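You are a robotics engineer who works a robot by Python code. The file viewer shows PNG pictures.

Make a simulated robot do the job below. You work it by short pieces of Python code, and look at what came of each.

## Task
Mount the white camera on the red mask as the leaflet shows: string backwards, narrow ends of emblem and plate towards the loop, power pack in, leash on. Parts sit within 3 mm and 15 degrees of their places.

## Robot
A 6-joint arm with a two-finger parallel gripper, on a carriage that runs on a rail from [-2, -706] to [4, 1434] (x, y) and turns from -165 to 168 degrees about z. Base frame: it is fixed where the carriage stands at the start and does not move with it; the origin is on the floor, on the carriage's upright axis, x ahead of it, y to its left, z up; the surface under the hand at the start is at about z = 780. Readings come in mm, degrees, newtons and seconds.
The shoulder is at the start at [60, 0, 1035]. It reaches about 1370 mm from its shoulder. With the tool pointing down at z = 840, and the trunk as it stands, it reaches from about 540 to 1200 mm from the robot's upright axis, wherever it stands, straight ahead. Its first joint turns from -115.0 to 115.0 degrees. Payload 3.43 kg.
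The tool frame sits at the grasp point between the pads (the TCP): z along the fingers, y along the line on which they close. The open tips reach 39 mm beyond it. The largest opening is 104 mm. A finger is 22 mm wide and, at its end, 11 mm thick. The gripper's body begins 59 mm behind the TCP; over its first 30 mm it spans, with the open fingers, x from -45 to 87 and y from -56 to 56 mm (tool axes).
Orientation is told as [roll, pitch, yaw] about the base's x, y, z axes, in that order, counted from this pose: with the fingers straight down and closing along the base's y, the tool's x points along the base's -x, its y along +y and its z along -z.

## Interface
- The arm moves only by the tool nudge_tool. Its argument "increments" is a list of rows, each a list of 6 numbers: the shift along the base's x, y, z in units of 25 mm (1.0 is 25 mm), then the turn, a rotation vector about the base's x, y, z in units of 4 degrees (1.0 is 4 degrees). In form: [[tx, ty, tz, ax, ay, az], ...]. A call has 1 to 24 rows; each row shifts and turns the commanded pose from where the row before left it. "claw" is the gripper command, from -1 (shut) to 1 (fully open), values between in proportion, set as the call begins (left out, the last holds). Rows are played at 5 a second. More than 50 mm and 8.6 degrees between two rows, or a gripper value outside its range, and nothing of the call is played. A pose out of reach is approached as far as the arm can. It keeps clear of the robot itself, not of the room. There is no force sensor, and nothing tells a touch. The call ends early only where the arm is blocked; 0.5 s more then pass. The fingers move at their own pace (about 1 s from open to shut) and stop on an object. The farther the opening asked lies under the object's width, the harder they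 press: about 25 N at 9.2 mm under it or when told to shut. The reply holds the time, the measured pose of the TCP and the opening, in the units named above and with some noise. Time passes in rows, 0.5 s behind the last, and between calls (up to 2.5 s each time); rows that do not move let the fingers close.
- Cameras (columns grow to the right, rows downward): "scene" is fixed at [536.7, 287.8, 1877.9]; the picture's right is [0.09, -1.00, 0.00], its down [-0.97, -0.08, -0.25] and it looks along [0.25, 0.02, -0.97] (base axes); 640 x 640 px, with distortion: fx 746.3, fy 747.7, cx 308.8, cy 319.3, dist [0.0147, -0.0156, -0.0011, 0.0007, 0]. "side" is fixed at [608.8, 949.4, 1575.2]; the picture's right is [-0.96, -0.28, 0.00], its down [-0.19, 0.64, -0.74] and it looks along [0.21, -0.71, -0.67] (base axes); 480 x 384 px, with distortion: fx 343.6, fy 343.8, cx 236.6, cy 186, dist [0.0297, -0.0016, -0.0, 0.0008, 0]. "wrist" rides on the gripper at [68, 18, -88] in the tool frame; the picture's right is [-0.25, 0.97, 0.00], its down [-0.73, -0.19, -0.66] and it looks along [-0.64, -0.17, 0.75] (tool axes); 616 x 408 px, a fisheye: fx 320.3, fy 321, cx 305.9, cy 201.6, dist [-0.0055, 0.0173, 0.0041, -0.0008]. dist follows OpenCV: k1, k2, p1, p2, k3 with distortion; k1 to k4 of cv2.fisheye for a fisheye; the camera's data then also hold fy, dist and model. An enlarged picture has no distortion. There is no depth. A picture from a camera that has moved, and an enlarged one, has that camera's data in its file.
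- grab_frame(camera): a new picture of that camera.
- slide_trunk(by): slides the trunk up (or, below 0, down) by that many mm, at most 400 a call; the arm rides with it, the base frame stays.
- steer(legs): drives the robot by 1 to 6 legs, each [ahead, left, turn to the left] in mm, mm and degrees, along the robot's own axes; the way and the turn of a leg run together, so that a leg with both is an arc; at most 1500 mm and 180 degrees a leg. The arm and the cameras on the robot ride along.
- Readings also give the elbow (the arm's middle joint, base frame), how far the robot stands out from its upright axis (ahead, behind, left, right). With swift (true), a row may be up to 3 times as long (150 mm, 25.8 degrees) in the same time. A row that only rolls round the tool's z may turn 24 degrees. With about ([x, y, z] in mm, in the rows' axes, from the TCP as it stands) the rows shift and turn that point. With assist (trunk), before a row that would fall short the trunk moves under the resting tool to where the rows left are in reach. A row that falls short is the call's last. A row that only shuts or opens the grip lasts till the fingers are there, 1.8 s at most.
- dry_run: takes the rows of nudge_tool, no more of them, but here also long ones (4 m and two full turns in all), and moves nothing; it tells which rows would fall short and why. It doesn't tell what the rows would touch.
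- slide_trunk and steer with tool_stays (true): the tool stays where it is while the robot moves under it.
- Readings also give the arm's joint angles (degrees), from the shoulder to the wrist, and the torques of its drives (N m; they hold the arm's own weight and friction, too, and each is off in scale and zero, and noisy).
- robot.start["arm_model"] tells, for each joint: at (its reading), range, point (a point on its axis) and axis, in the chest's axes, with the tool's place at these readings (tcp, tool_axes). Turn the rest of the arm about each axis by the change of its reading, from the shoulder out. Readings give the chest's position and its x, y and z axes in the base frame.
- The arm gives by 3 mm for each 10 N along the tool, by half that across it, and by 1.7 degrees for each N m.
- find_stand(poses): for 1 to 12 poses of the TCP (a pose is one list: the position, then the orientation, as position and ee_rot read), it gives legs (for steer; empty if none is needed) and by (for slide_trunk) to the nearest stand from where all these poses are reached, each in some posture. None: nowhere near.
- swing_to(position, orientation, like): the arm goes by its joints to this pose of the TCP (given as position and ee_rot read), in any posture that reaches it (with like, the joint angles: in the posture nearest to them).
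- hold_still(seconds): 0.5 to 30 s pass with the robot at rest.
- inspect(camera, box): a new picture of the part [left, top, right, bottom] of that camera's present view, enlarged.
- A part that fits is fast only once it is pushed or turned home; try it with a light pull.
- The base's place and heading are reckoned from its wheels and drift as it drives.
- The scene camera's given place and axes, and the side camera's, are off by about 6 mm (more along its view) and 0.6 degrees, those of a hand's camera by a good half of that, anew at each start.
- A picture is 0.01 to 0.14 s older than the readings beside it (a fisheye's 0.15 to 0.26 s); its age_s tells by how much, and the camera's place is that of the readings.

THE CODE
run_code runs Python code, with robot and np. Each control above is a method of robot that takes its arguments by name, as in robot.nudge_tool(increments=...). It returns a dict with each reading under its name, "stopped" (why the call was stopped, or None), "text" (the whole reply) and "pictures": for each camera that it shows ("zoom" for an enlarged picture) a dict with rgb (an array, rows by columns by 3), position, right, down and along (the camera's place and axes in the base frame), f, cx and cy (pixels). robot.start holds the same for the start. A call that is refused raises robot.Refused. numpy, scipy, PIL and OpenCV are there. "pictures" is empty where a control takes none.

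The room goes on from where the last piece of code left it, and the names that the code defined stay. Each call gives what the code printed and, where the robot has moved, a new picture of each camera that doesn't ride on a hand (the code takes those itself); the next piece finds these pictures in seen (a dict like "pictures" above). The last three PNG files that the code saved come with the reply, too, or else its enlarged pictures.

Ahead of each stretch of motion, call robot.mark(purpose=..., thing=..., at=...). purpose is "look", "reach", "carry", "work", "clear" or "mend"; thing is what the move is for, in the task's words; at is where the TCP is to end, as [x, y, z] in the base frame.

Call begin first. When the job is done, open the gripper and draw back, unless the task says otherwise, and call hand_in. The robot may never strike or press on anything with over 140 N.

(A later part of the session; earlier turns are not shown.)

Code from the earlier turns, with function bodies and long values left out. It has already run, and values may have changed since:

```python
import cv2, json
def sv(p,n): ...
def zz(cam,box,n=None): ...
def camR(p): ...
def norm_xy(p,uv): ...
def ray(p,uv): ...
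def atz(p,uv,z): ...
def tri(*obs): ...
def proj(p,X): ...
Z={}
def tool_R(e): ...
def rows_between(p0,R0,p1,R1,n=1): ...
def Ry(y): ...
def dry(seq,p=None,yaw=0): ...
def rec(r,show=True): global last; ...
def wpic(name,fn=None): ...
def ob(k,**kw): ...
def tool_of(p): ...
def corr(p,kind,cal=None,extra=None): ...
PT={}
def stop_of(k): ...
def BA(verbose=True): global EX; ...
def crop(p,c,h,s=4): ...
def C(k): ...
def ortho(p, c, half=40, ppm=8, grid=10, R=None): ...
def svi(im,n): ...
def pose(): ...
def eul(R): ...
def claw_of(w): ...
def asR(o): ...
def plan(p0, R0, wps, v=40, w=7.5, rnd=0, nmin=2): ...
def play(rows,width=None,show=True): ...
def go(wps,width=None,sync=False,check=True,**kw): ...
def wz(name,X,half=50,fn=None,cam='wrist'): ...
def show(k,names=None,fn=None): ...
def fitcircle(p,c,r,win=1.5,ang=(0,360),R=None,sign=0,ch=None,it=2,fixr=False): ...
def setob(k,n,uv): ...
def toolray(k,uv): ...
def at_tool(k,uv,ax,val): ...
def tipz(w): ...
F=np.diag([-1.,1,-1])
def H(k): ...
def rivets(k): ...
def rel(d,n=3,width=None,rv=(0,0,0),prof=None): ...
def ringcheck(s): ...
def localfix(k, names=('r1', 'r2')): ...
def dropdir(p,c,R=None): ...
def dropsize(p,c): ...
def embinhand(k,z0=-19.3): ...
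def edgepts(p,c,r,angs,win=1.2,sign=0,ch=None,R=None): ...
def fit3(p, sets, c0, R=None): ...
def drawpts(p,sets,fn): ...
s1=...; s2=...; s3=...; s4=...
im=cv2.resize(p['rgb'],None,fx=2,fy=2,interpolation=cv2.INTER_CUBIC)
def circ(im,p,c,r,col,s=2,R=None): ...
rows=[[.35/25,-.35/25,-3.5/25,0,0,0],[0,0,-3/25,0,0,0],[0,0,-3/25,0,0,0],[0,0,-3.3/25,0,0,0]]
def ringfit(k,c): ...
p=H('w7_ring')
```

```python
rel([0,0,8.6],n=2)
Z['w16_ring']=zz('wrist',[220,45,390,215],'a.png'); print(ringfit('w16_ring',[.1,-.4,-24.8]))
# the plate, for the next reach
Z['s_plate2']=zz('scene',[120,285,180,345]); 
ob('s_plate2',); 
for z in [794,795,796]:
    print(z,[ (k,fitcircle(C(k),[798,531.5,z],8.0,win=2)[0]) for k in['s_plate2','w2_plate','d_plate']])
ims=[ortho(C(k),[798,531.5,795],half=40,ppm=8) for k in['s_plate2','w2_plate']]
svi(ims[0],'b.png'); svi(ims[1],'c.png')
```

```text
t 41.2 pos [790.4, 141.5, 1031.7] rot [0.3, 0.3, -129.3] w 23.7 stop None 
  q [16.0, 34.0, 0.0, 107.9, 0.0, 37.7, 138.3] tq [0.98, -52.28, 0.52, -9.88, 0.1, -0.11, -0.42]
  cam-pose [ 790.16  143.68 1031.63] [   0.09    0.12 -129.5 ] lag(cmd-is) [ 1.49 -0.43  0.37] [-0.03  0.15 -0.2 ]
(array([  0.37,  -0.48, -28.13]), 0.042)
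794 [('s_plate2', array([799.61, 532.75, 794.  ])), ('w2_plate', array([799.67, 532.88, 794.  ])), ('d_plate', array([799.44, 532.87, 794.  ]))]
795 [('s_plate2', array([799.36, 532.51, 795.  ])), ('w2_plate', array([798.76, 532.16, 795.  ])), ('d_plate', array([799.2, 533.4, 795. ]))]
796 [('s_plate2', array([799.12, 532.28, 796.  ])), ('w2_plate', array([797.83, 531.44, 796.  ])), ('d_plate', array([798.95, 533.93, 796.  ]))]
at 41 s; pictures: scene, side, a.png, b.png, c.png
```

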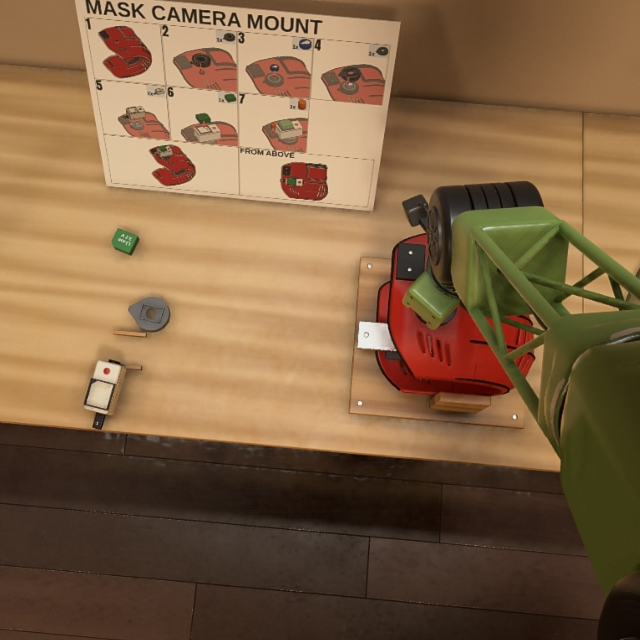

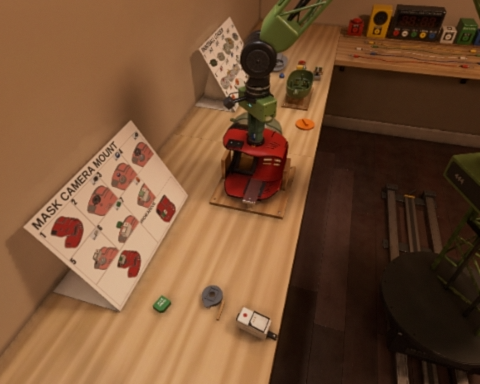

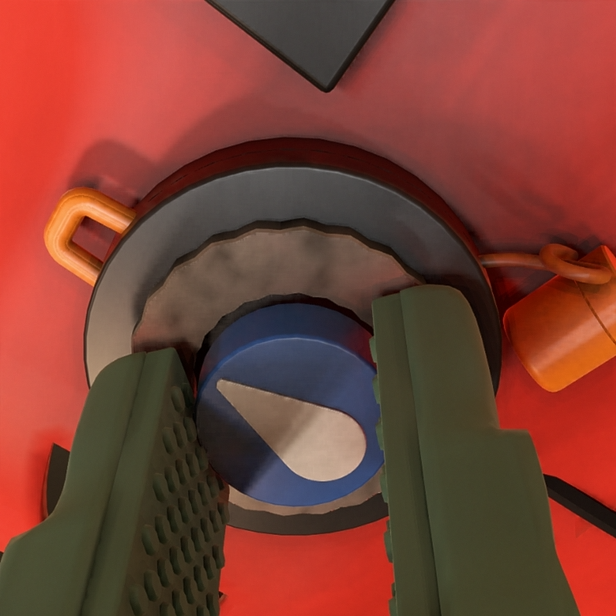

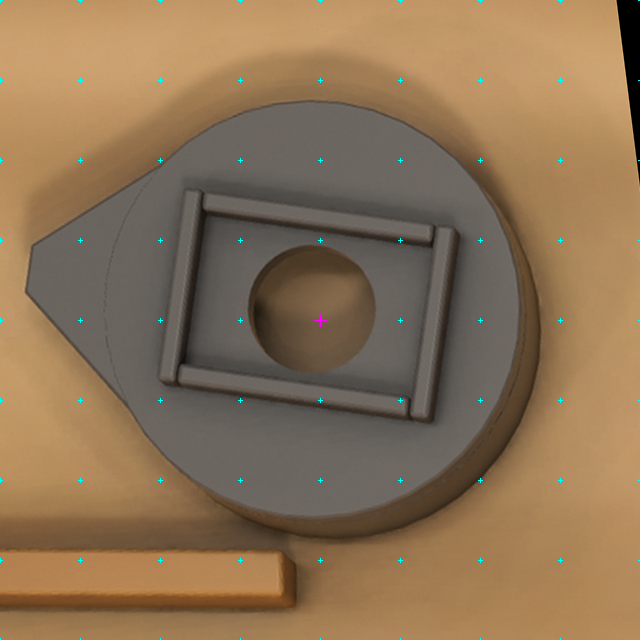

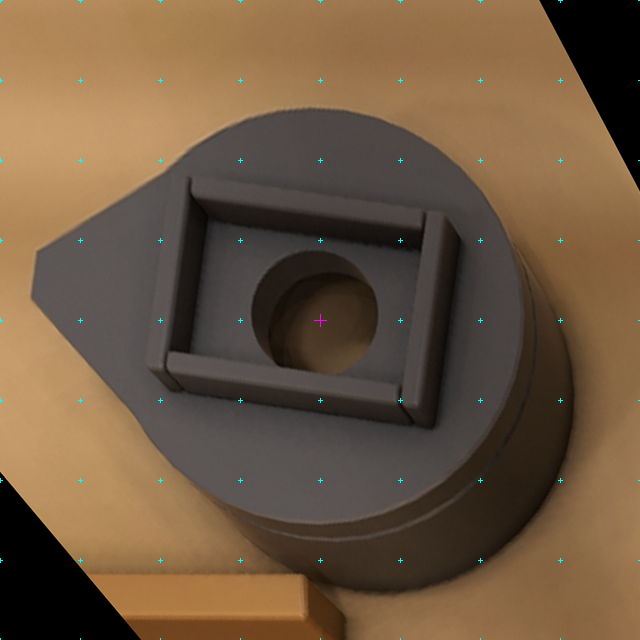

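```python
robot.mark(purpose='work',thing='emblem',at=[790.3,142.2,1028.5])
play([[-.25/25,.2/25,-3.5/25,0,0,0],[0,0,-4.5/25,0,0,0],[0,0,-4.6/25,0,0,0],[0]*6,[0]*6])
Z['w17_ring']=zz('wrist',[220,45,390,215],'a.png'); print(ringfit('w17_ring',[.1,-.2,-24.2]))
def embfit(k,c=(.4,0,-19.4)):
    p=H(k); c=np.array(c,float); return fitcircle(p,c,11.88,win=1,ch=(-1,0,1),sign=-1,ang=(-50,45),fixr=True)[0]
for k in['w13_ring','w14_ring','w16_ring','w17_ring']: print(embfit(k))
```

```text
t 42.2 pos [790.6, 141.9, 1028.6] rot [0.2, 0.4, -129.3] w 23.7 stop None 
  q [16.0, 34.3, 0.0, 108.0, 0.2, 37.4, 138.1] tq [4.12, -36.52, 1.03, -2.72, -0.28, -0.12, -0.46]
  cam-pose [ 790.37  143.17 1030.32] [   0.02    0.23 -129.38] lag(cmd-is) [  1.03   0.28 -10.92] [-0.17  0.16 -0.32]
(array([  0.93,   0.08, -24.83]), 0.047)
[  0.58  -0.22 -19.4 ]
[  0.56  -0.21 -19.4 ]
[  0.56  -0.2  -19.4 ]
[  0.57  -0.2  -19.4 ]
at 42 s; pictures: scene, side, a.png
```

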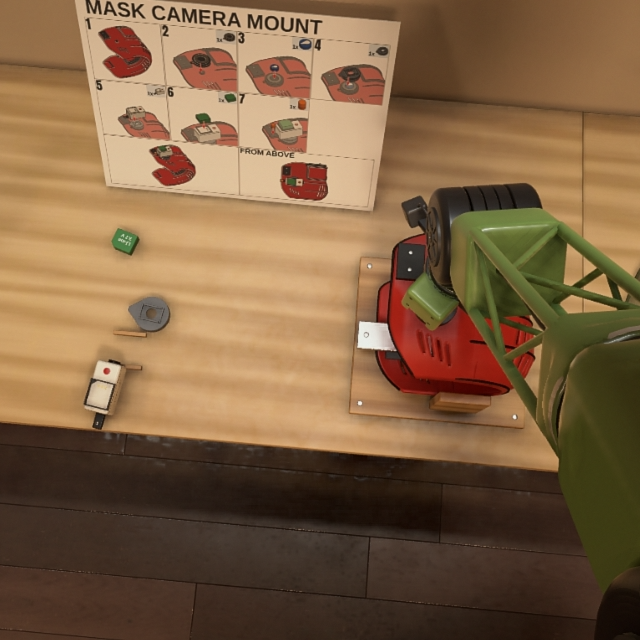

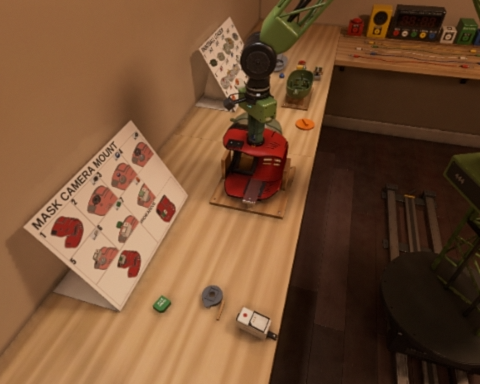

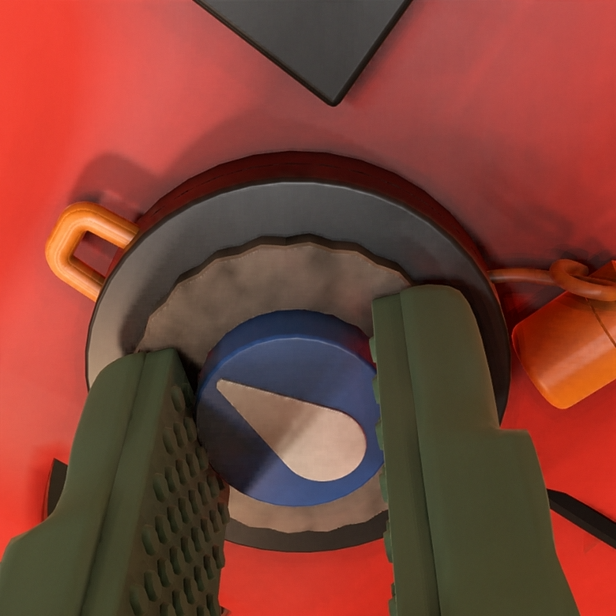

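```python
rel([0,0,11.5],prof=[1,1,0.001])
Z['w18_ring']=zz('wrist',[220,45,390,215],'a.png'); print(ringfit('w18_ring',[.3,0,-25.3]),embfit('w18_ring'))
```

```text
t 43.0 pos [791.4, 141.8, 1030.5] rot [0.2, 0.3, -129.3] w 23.7 stop None 
  q [16.1, 34.1, 0.0, 108.0, 0.1, 37.6, 138.2] tq [1.94, -53.25, 0.96, -10.79, -0.01, -0.01, -0.42]
  cam-pose [ 790.43  142.18 1030.78] [   0.1     0.08 -129.35] lag(cmd-is) [0.97 1.27 0.12] [ 0.    0.12 -0.35]
(array([  0.16,  -0.6 , -25.6 ]), 0.034) [  0.56  -0.21 -19.4 ]
at 43 s; pictures: scene, side, a.png
```

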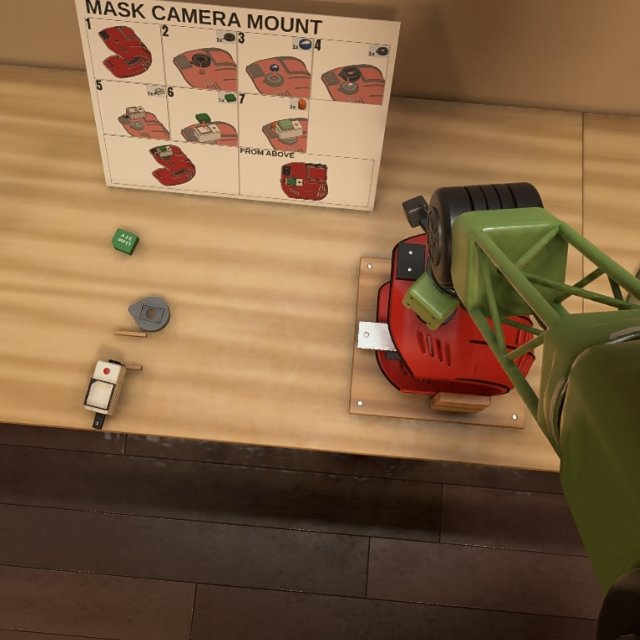

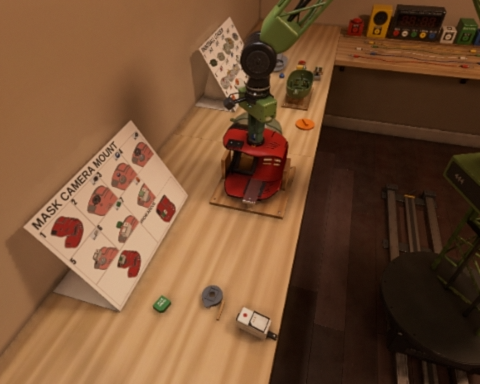

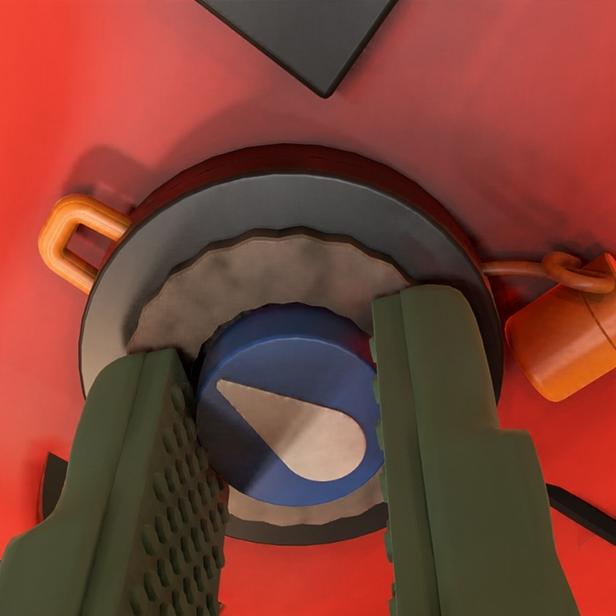

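```python
robot.mark(purpose='clear',thing='emblem',at=[791,146,1064])
play([[0]*6,[0,0,6/25,0,0,0],[0,0,12/25,0,0,0],[0,2/25,15/25,0,0,0]],width=29)
Z['w19_ring']=zz('wrist',[220,10,420,190],'a.png'); Z['d19']=zz('side',[232,120,277,156],'b.png')
svi(ortho(C('w19_ring'),[790.3,142,1009.6],half=32,ppm=10),'c.png')
print(dropdir(C('w19_ring'),[790.3,142,1009.8]))
```

```text
t 45.1 pos [790.3, 142.9, 1062.4] rot [0.3, 0.3, -129.3] w 29.4 stop None 
  q [15.9, 32.2, 0.0, 106.7, 0.0, 40.8, 138.4] tq [1.68, -51.14, 0.67, -10.52, 0.12, -0.18, -0.43]
  cam-pose [ 790.66  143.81 1063.31] [   0.05    0.06 -129.36] lag(cmd-is) [0.74 1.64 0.59] [-0.01  0.08 -0.34]
(np.float64(91.02019785526768), array([ 0.  , -0.31]))
at 45 s; pictures: scene, side, a.png, b.png, c.png
```

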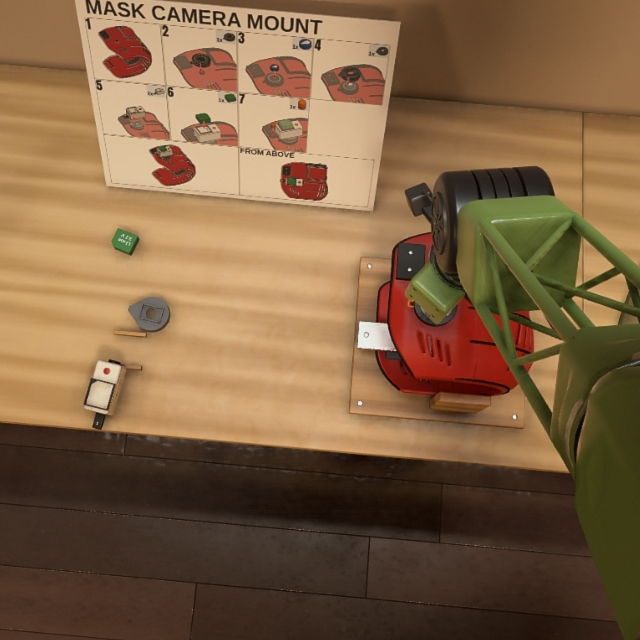

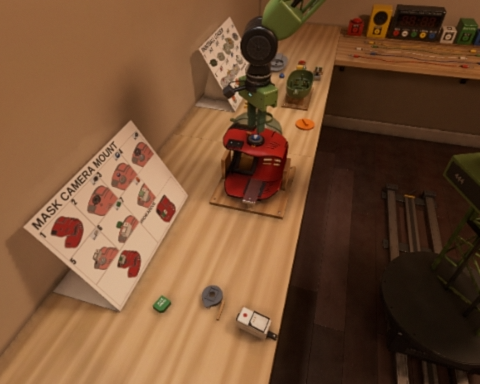

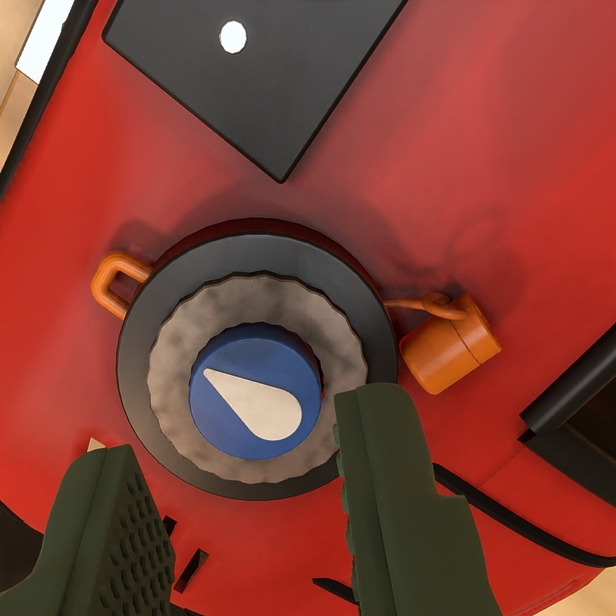

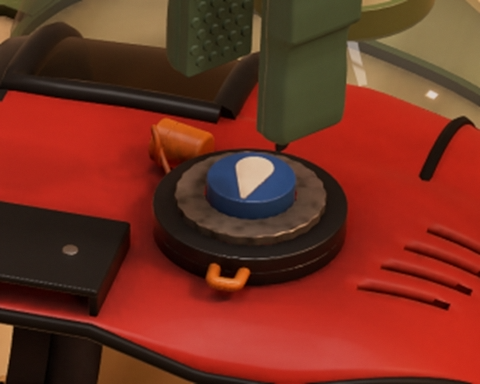

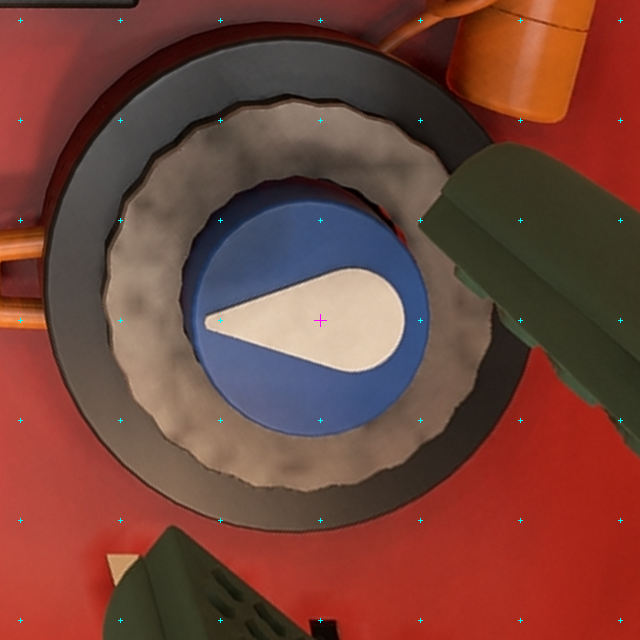

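```python
robot.mark(purpose='reach',thing='plate',at=[799.6,532.8,814])
go([([796,300,1060],-108),([800,520,915],-72),([800,533,858],-68)],width=64,v=44,w=8,rnd=1)
wpic('w20','a.png'); wz('w20_plate',[799.6,532.8,794],85,'b.png')
for z in[793,794,795]: print(z,fitcircle(C('w20_plate'),[799.6,532.8,z],8,win=1.5),fitcircle(C('w20_plate'),[799.6,532.8,z],26,win=1.5,ang=(-150,30)))
svi(ortho(C('w20_plate'),[799.6,532.8,794],half=40,ppm=8),'c.png')
```

```text
13 rows
t 48.3 pos [797.6, 530.2, 856.3] rot [0.4, 0.0, -67.7] w 63.8 stop None 
  q [-9.2, 53.5, 0.0, 89.2, -0.2, 36.9, 102.1] tq [1.44, -68.25, 0.77, -9.01, 0.2, -0.28, -0.3]
  cam-pose [798.22 530.23 856.7 ] [  0.34  -0.09 -67.77] lag(cmd-is) [1.78 2.77 1.3 ] [-0.05  0.35 -0.23]
793 (array([798.63, 531.6 , 793.  ]), np.float64(7.467446026860002), 0.10478903513467763) (array([798.76, 530.92, 793.  ]), np.float64(26.093151004999786), 0.03078792813905551)
794 (array([798.6 , 532.04, 794.  ]), np.float64(7.4024873084468386), 0.13584316659431916) (array([798.7 , 531.37, 794.  ]), np.float64(25.915069470002894), 0.025859485394587267)
795 (array([798.54, 532.48, 795.  ]), np.float64(7.346604785661513), 0.14092039780698684) (array([798.65, 531.82, 795.  ]), np.float64(25.737201946903824), 0.025908718594905622)
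at 48 s; pictures: scene, side, a.png, b.png, c.png
```

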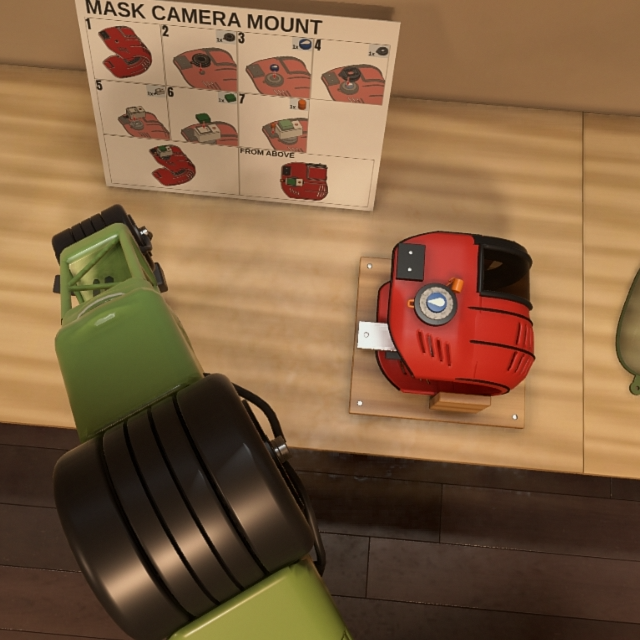

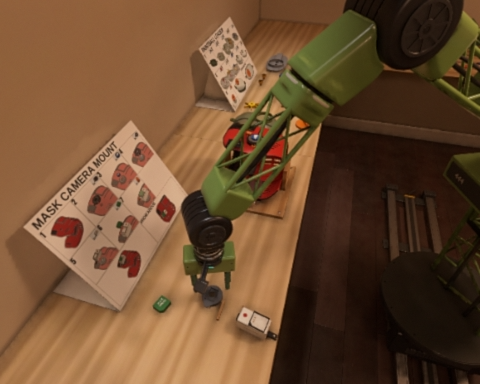

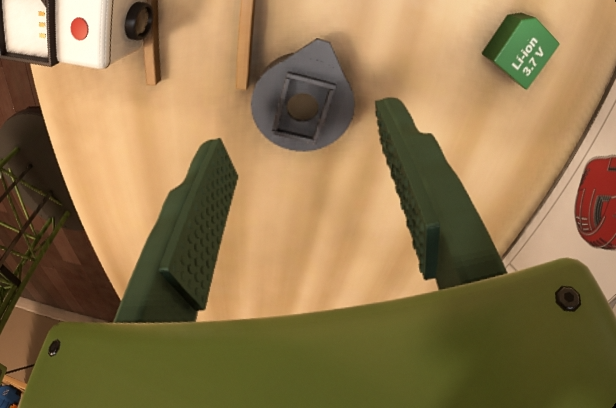

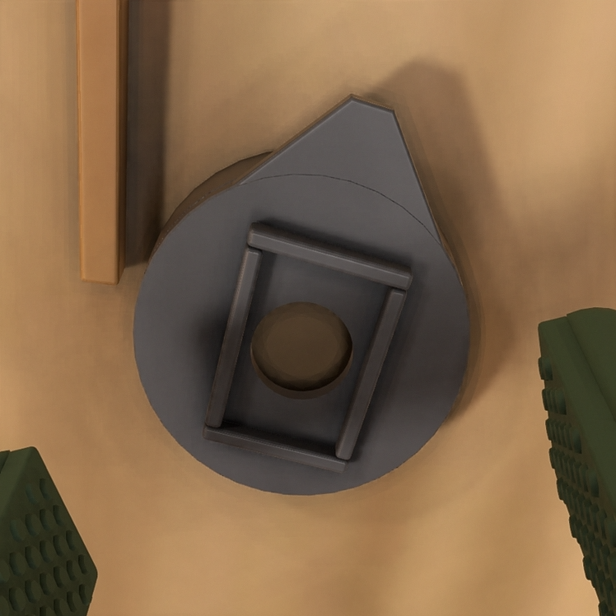

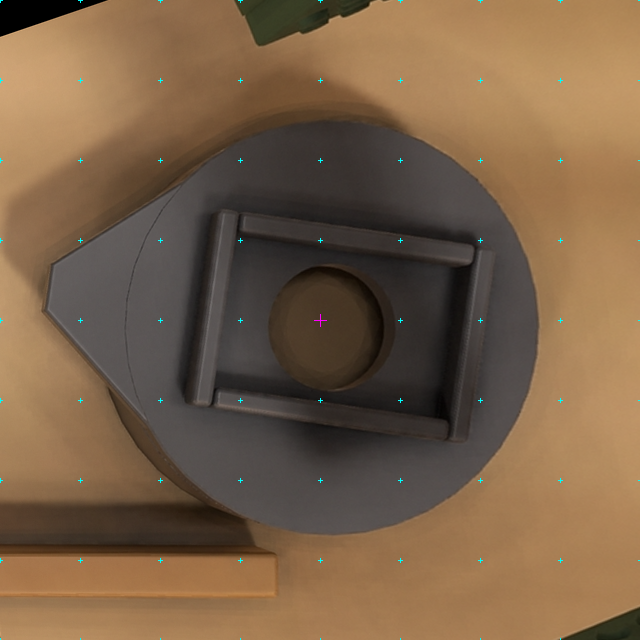

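```python
Z['w20_cam']=zz('wrist',[20,0,170,100],'a.png'); Z['w20_pack']=zz('wrist',[470,0,575,100]); Z['s20_mask']=zz('scene',[400,255,480,335],'b.png')
rel([.5,1.1,-42.6],prof=[.6,1,1,.8,.4])
play([[0]*6],width=0)
t,R=pose(); wz('w21_plate',t+R@[0,0,20],100,'c.png')
for z in[-19,-20,-21]: print(z,fitcircle(H('w21_plate'),[0,0,z],26,win=1.5,ang=(-50,50)))
```

```text
t 49.7 pos [798.8, 531.7, 815.0] rot [0.4, 0.0, -67.8] w 63.8 stop None 
  q [-9.3, 56.1, 0.0, 89.2, -0.2, 34.3, 102.2] tq [1.96, -69.69, 0.4, -9.31, 0.17, -0.07, -0.38]
  cam-pose [799.54 532.55 815.87] [  0.39  -0.16 -67.78] lag(cmd-is) [ 0.96  1.55 -0.47] [ 0.    0.43 -0.22]
t 50.7 pos [798.8, 531.6, 815.1] rot [0.4, 0.0, -67.8] w 52.4 stop None 
  q [-9.3, 56.1, 0.0, 89.2, -0.2, 34.3, 102.2] tq [2.62, -68.79, 0.79, -9.15, 0.17, -0.03, -0.28]
  cam-pose [799.46 532.46 815.87] [  0.41  -0.16 -67.77] lag(cmd-is) [ 1.04  1.64 -0.47] [-0.    0.44 -0.23]
-19 (array([ -0.65,  -0.12, -19.  ]), np.float64(26.375414881602026), 0.20615254748059897)
-20 (array([  4.28,   1.46, -20.  ]), np.float64(22.05791506737842), 0.18620636586474504)
-21 (array([ -1.36,   0.1 , -21.  ]), np.float64(25.740465530185237), 0.023174615676609278)
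at 51 s; pictures: scene, side, a.png, b.png, c.png
```

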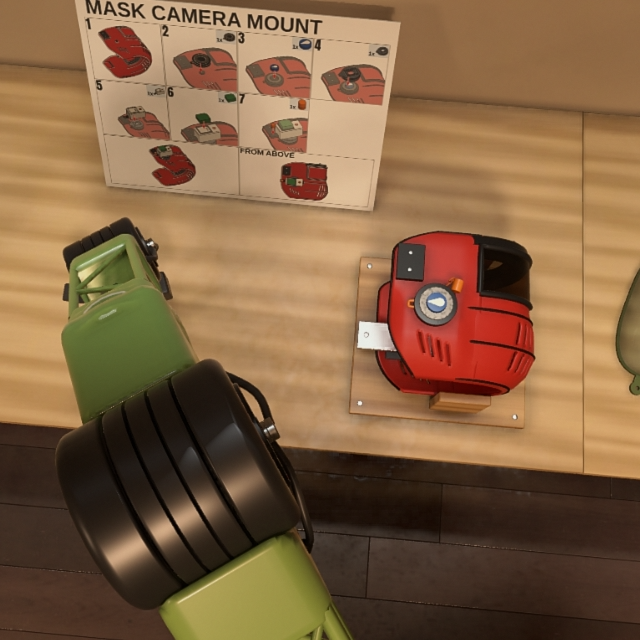

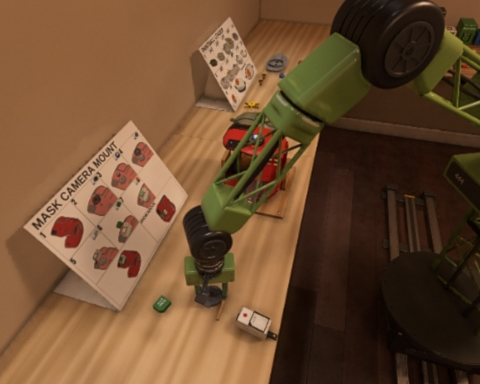

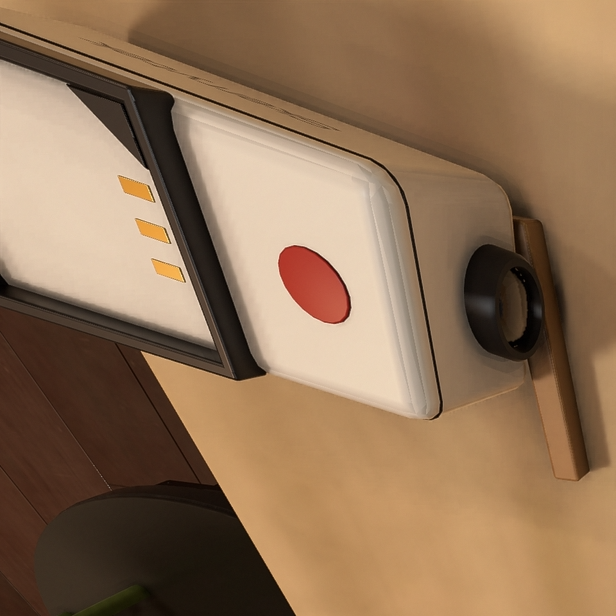

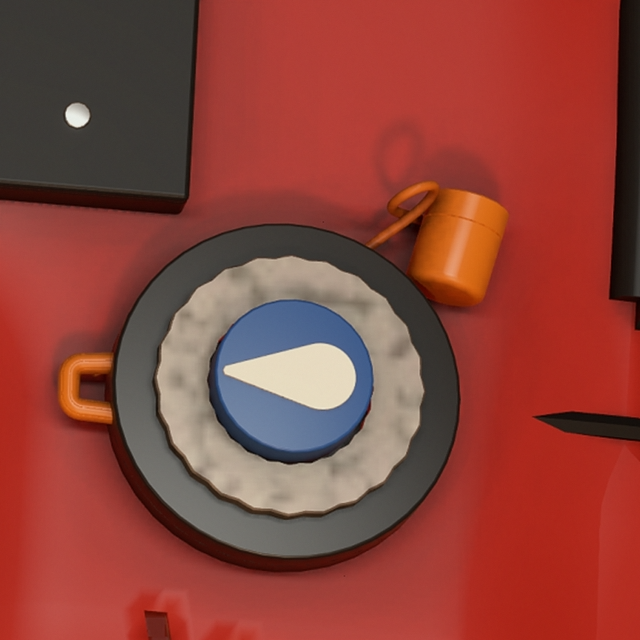

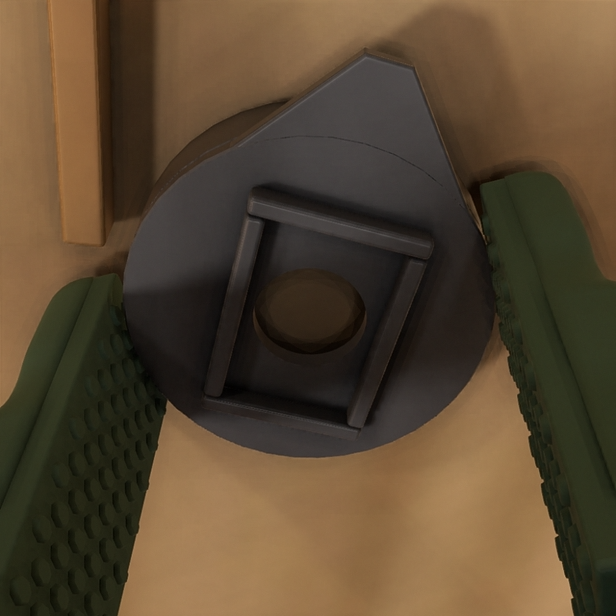

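```python
robot.mark(purpose='carry',thing='plate',at=[790.5,141.3,1038])
go([([800,532,845],-68),([798,430,990],-66),([794,250,1080],-62),([792,150,1078],-60.3),([792,143,1051],-60.3)],v=42,w=8,rnd=.7)
wpic('w22','a.png'); Z['w22_pl']=zz('wrist',[215,25,395,205],'b.png'); Z['d22']=zz('side',[232,115,282,155],'c.png'); Z['w22_riv']=zz('wrist',[380,0,520,120])
```

```text
15 rows
t 54.2 pos [790.3, 140.1, 1049.0] rot [0.3, 0.3, -60.3] w 52.4 stop None 
  q [16.2, 33.0, 0.0, 107.3, 0.5, 39.6, 68.7] tq [2.26, -51.76, 1.05, -11.09, -0.02, -0.2, -0.27]
  cam-pose [ 790.09  141.14 1048.93] [  0.16   0.18 -60.41] lag(cmd-is) [1.91 1.86 2.07] [-0.24  0.05  0.11]
at 54 s; pictures: scene, side, a.png, b.png, c.png
```

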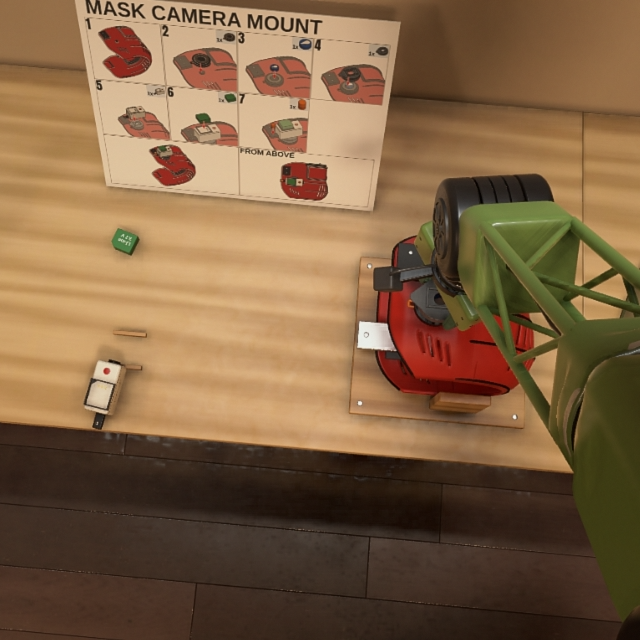

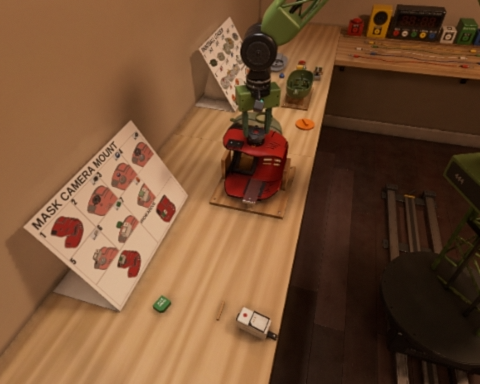

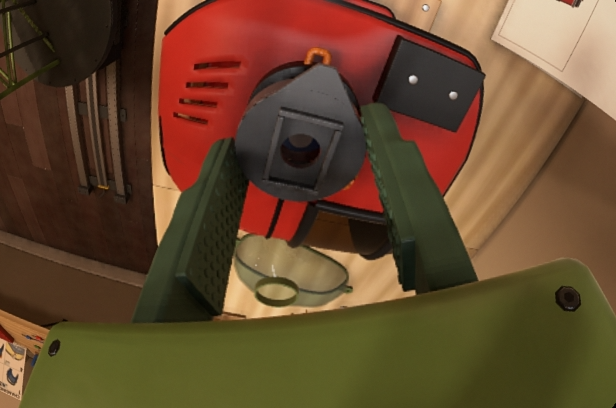

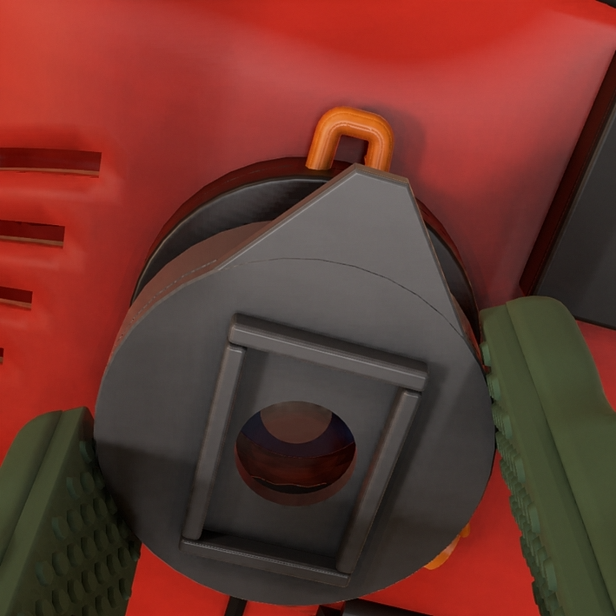

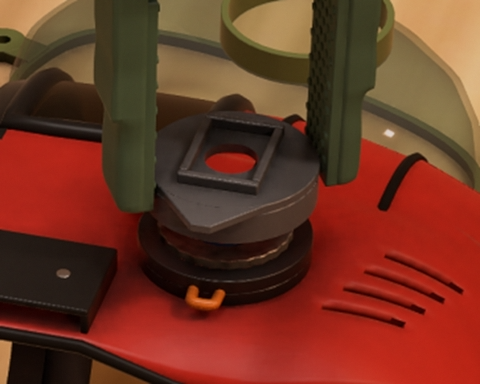

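```python
Z['s22']=zz('scene',[395,265,465,335],'a.png')
print('ring from scene',fitcircle(C('s20_mask'),[790.3,142,1004],20.1,win=1,sign=-1), fitcircle(C('s20_mask'),[790.3,142,1001.3],26.1,win=1,ang=(-90,90)))
print('scene riv',fitcircle(C('s20_mask'),PT['r2'],2,win=1,sign=-1)[0]-PT['r2'])
p=H('w22_pl'); c=np.array([-.8,0,-21.9])
s1=(edgepts(p,c,26,[(-55,50)],win=1,sign=1,ch=(1,0,0)),25.92,0); s2=(edgepts(p,c,8,[(-60,60)],win=1,sign=0),8,0); s3=(edgepts(p,c,25.9,[(205,250)],win=.8,sign=0),25.92,0)
print(fit3(p,[s1,s3],c)); drawpts(p,[s1,s3],'b.png')
t,R=pose(); fx=localfix('w22_riv'); print('fix',fx); c,_=fit3(p,[s1,s3],c); top=t+fx+R@F@c; print('plate top',top)
svi(ortho(p,c,half=40,ppm=8),'c.png')
for z in(1026.5,1027.5,1028.5): print(z,'side',fitcircle(C('d22'),[790.3,142,z],8,win=1.5,ch=(1,-1,0),ang=(-150,-30),fixr=True)[0],'scene',fitcircle(C('s22'),[790.3,142,z],25.92,win=1.5,ang=(125,200),fixr=True)[0])
```

```text
ring from scene (array([ 790.12,  141.94, 1004.  ]), np.float64(20.030101405422528), 0.10709670029044105) (array([ 790.35,  141.85, 1001.3 ]), np.float64(26.03094739032157), 0.057261150632562874)
scene riv [0.04 0.05 0.  ]
(array([ -0.93,  -0.01, -21.73]), 0.042)
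fix [-0.48 -0.72 -0.5 ]
plate top [ 789.17  141.31 1026.71]
1026.5 side [ 789.27  141.95 1026.5 ] scene [ 788.85  140.85 1026.5 ]
1027.5 side [ 788.95  143.43 1027.5 ] scene [ 788.57  141.01 1027.5 ]
1028.5 side [ 790.42  144.11 1028.5 ] scene [ 788.31  141.16 1028.5 ]
at 54 s; pictures: a.png, b.png, c.png
```

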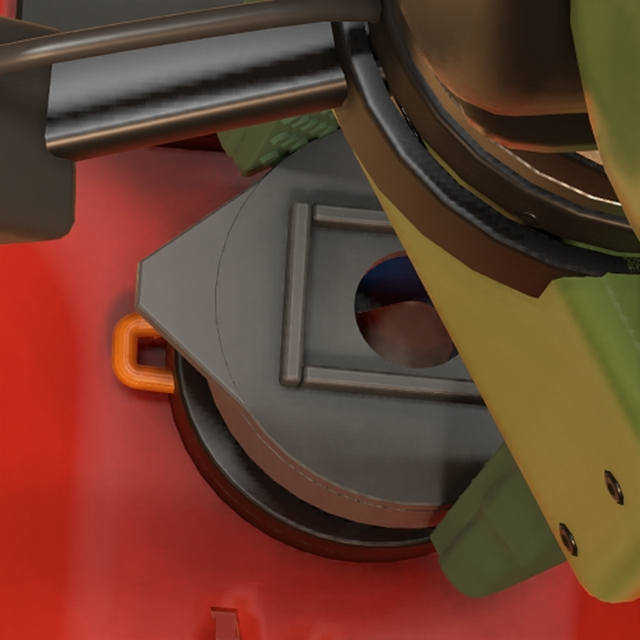

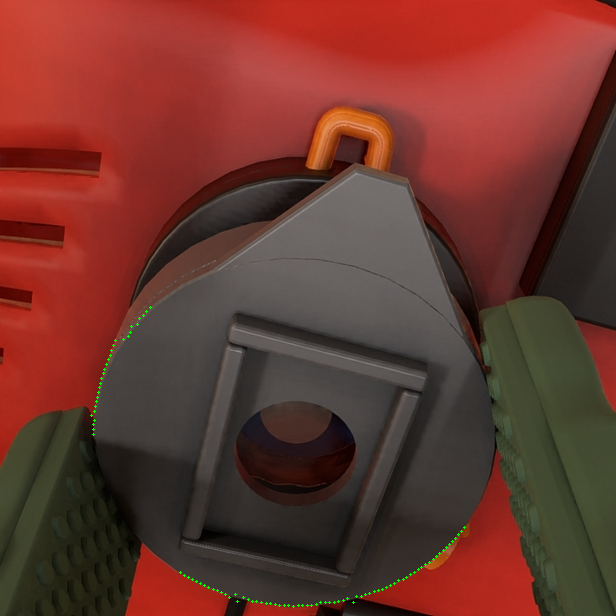

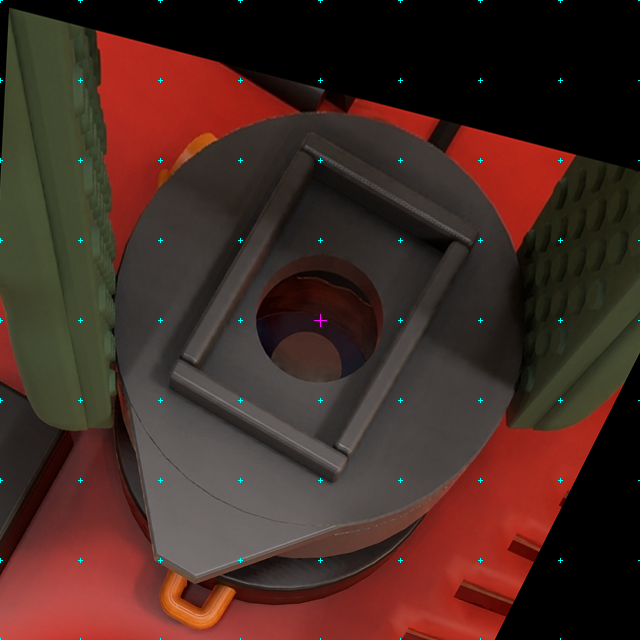

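```python
robot.mark(purpose='work',thing='plate',at=[790.8,141.2,1038])
play([[1.1/25,.65/25,-2.5/25,0,0,0],[0,0,-4/25,0,0,0],[0,0,-4/25,0,0,0],[0,0,-4/25,0,0,0],[0,0,-3/25,0,0,0],[0]*6])
def platecheck(s):
    Z[s+'_pl']=zz('wrist',[215,25,395,205],'a.png'); Z[s+'_riv']=zz('wrist',[380,0,520,130]); Z['d'+s[1:]]=zz('side',[232,115,282,155],'b.png')
    p=H(s+'_pl'); c=np.array([-.9,0,-21.8]); s1=(edgepts(p,c,26,[(-55,50)],win=1,sign=1,ch=(1,0,0)),25.92,0); s3=(edgepts(p,c,25.9,[(205,250)],win=.8,sign=0),25.92,0)
    c,e=fit3(p,[s1,s3],c); t,R=pose(); fx=localfix(s+'_riv'); print('in hand',c,'fix',fx,'top',t+fx+R@F@c)
platecheck('w23')
```

```text
t 55.5 pos [790.1, 141.4, 1036.2] rot [0.2, 0.2, -60.3] w 52.4 stop None 
  q [16.1, 33.9, 0.0, 107.7, 0.4, 38.4, 68.8] tq [-0.85, -45.98, 0.58, -10.06, 0.78, -1.14, -0.35]
  cam-pose [ 790.39  142.13 1036.22] [  0.03   0.23 -60.32] lag(cmd-is) [ 2.71  1.52 -2.72] [-0.22 -0.09  0.02]
in hand [ -0.98  -0.03 -21.57] fix [ 0.2  -0.47  0.19] top [ 790.04  142.57 1014.84]
at 56 s; pictures: scene, side, a.png, b.png
```

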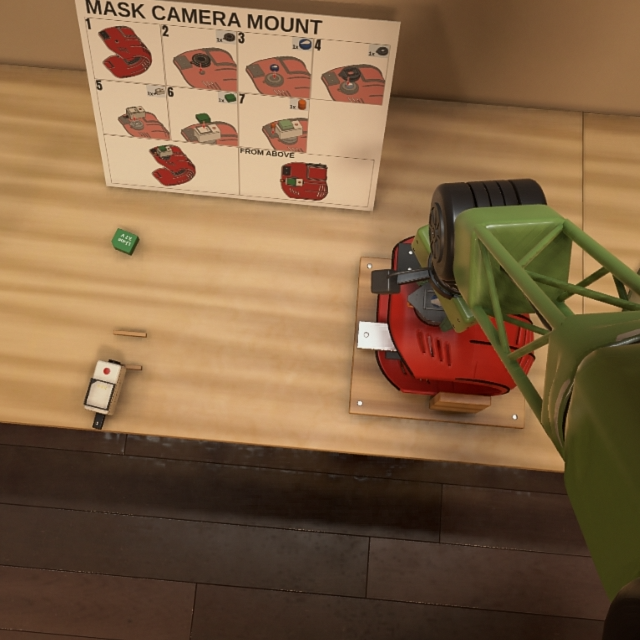

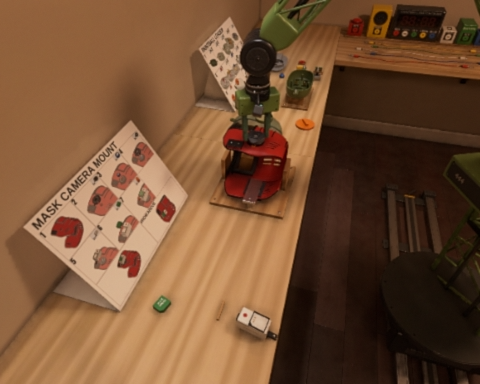

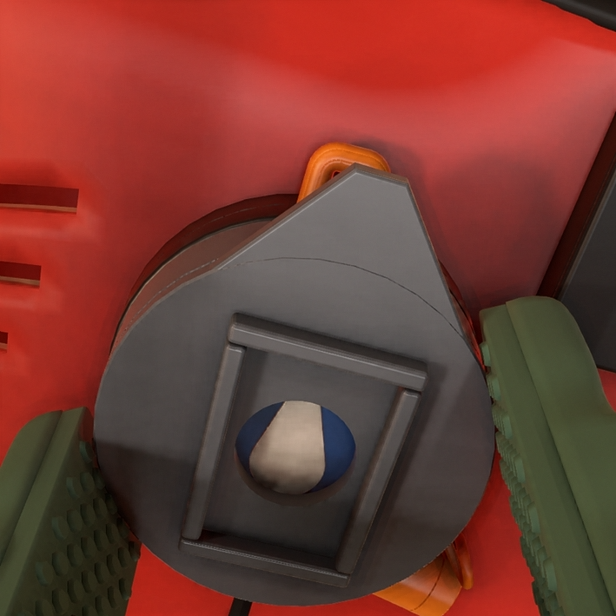

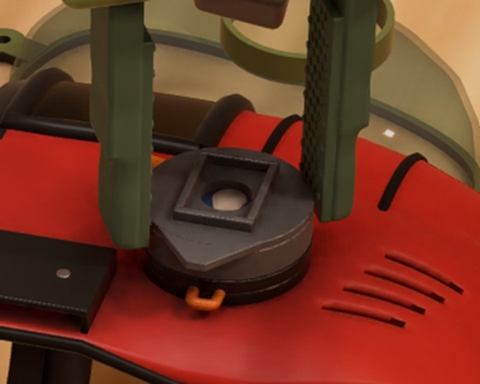

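```python
play([[0,0,-4.5/25,0,0,0],[0]*6,[0]*6,[0,0,6.5/25,0,0,0],[0,0,6.6/25,0,0,0],[0]*6])
platecheck('w24')
```

```text
t 57.1 pos [792.7, 140.8, 1042.4] rot [0.5, 0.0, -59.8] w 52.4 stop None 
  q [16.1, 33.5, 0.0, 107.4, 0.5, 38.6, 68.3] tq [2.28, -53.2, 0.42, -10.51, 0.18, 0.08, -0.32]
  cam-pose [ 791.61  140.76 1040.07] [  0.41   0.08 -59.88] lag(cmd-is) [1.49 2.89 2.03] [-0.27  0.31 -0.42]
in hand [ -1.09   0.09 -21.37] fix [0.77 0.98 0.83] top [ 791.96  142.91 1019.75]
at 57 s; pictures: scene, side, a.png, b.png
```

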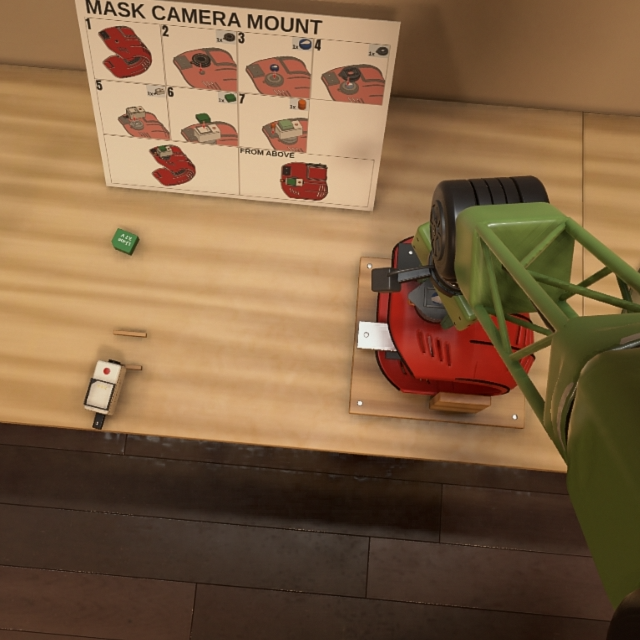

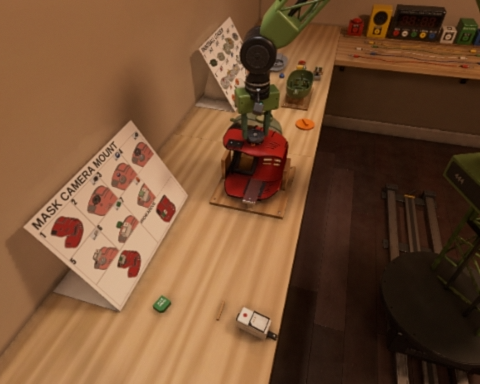

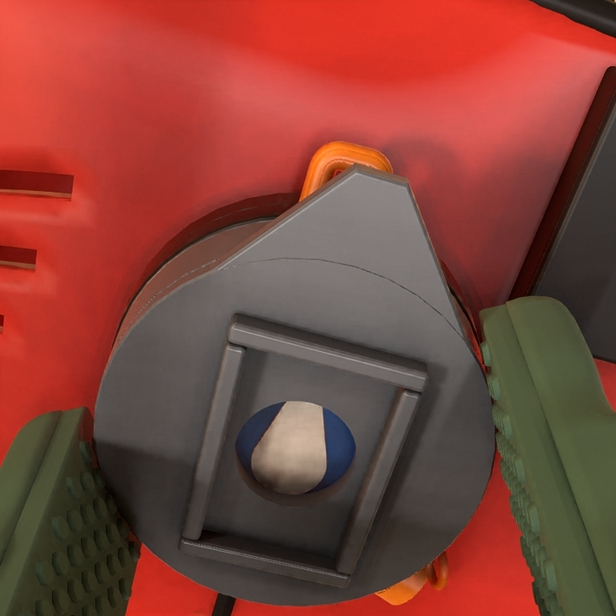

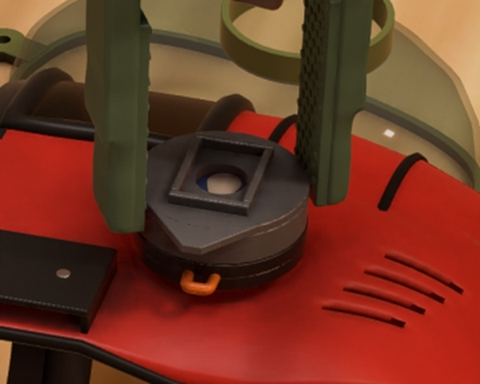

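```python
Z['s24']=zz('scene',[395,265,465,335],'a.png')
def shift(ka,kb,c,half):
    a=cv2.cvtColor(Z[ka]['rgb'],cv2.COLOR_RGB2LAB).astype(np.float32); b=cv2.cvtColor(Z[kb]['rgb'],cv2.COLOR_RGB2LAB).astype(np.float32)
    x,y=c; T=a[y-half[1]:y+half[1],x-half[0]:x+half[0]]; m=cv2.matchTemplate(b,T,cv2.TM_CCOEFF_NORMED); _,v,_,l=cv2.minMaxLoc(m)
    sx=(m[l[1],l[0]+1]-m[l[1],l[0]-1])/2/(2*v-m[l[1],l[0]+1]-m[l[1],l[0]-1]); sy=(m[l[1]+1,l[0]]-m[l[1]-1,l[0]])/2/(2*v-m[l[1]+1,l[0]]-m[l[1]-1,l[0]])
    return np.array([l[0]+half[0]+sx,l[1]+half[1]+sy]),v
s_new,v1=shift('s22','s24',(140,370),(30,26)); d_new,v2=shift('d22','d24',(205,298),(24,16)); print(s_new,v1,d_new,v2)
A=tri((C('s22'),(140,370)),(C('d22'),(205,298)))[0]; B,e=tri((C('s24'),s_new),(C('d24'),d_new)); print('loop moved by',B-A,e)
for k,z in(('s22',992),('s24',996.8)): print(k,fitcircle(C(k),[790.3+(z-992)*.3,142,z],26.1,win=2,ang=(140,205),fixr=True,sign=1))
for k,z in(('d22',992),('d24',996.8)): print(k,fitcircle(C(k),[790.3+(z-992)*.3,142,z],26.1,win=2,ang=(105,185),fixr=True,sign=1))
Z['w24_cap']=zz('wrist',[310,150,390,230],'b.png')
```

```text
[474.37 105.98] 0.7529059648513794 [200.13 282.61] 0.9457234144210815
loop moved by [ 29.23 -45.83 -22.55] [16.8, 16.8]
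s22 (array([789.79, 141.89, 992.  ]), np.float64(26.100009624810152), 0.011071998430121965)
s24 (array([791.77, 142.18, 996.8 ]), np.float64(26.100009416635142), 0.037475987229242946)
d22 (array([790.1 , 142.22, 992.  ]), np.float64(26.100035512191138), 0.053018963471245684)
d24 (array([792.05, 141.18, 996.8 ]), np.float64(26.09995313234253), 0.08725408616997044)
at 57 s; pictures: a.png, b.png
```

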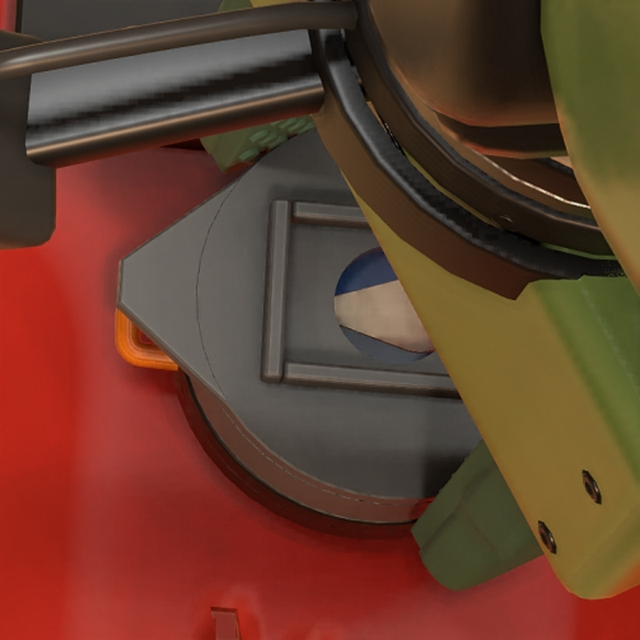

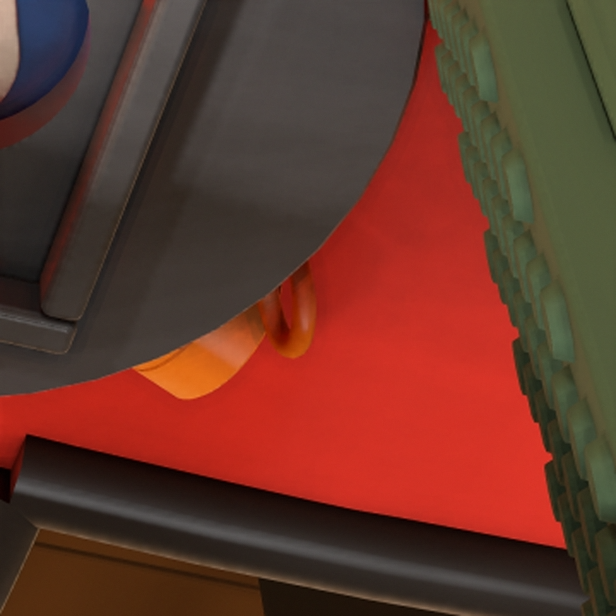

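```python
robot.mark(purpose='mend',thing='base ring with string loop',at=[790.6,141.6,1036])
play([[-1.8/25,-.3/25,-.5/25,0,0,0],[0,0,-3.5/25,0,0,0],[0,0,-4.5/25,0,0,0],[0,0,-4.8/25,0,0,0],[0]*6,[0]*6])
platecheck('w25'); Z['s25']=zz('scene',[395,265,465,335],'c.png')
print(fitcircle(C('s25'),[790.3,142,992],26.1,win=2,ang=(140,205),fixr=True,sign=1),fitcircle(C('d25'),[790.3,142,992],26.1,win=2,ang=(105,185),fixr=True,sign=1))
print(shift('d22','d25',(205,298),(24,16)),shift('d23','d25',(228,200),(60,40)))
```

```text
t 58.5 pos [790.2, 141.0, 1035.4] rot [0.6, 0.0, -59.8] w 52.4 stop None 
  q [16.1, 33.8, 0.0, 108.0, 0.5, 37.7, 68.3] tq [2.13, -38.19, 0.22, -4.11, 0.14, -0.1, -0.41]
  cam-pose [ 789.65  142.47 1036.26] [  0.58   0.05 -59.82] lag(cmd-is) [ 1.65  0.88 -7.46] [-0.33  0.48 -0.48]
in hand [ -0.88  -0.06 -21.57] fix [-0.15 -0.8  -0.48] top [ 789.18  142.52 1014.2 ]
(array([789.23, 142.2 , 992.  ]), np.float64(26.100005283641458), 0.018058762001125217) (array([789.47, 142.64, 992.  ]), np.float64(26.099973958846004), 0.05065321239017351)
(array([207.26, 300.09], dtype=float32), 0.9722611904144287) (array([229.65, 201.56], dtype=float32), 0.980767011642456)
at 59 s; pictures: scene, side, a.png, b.png, c.png
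```

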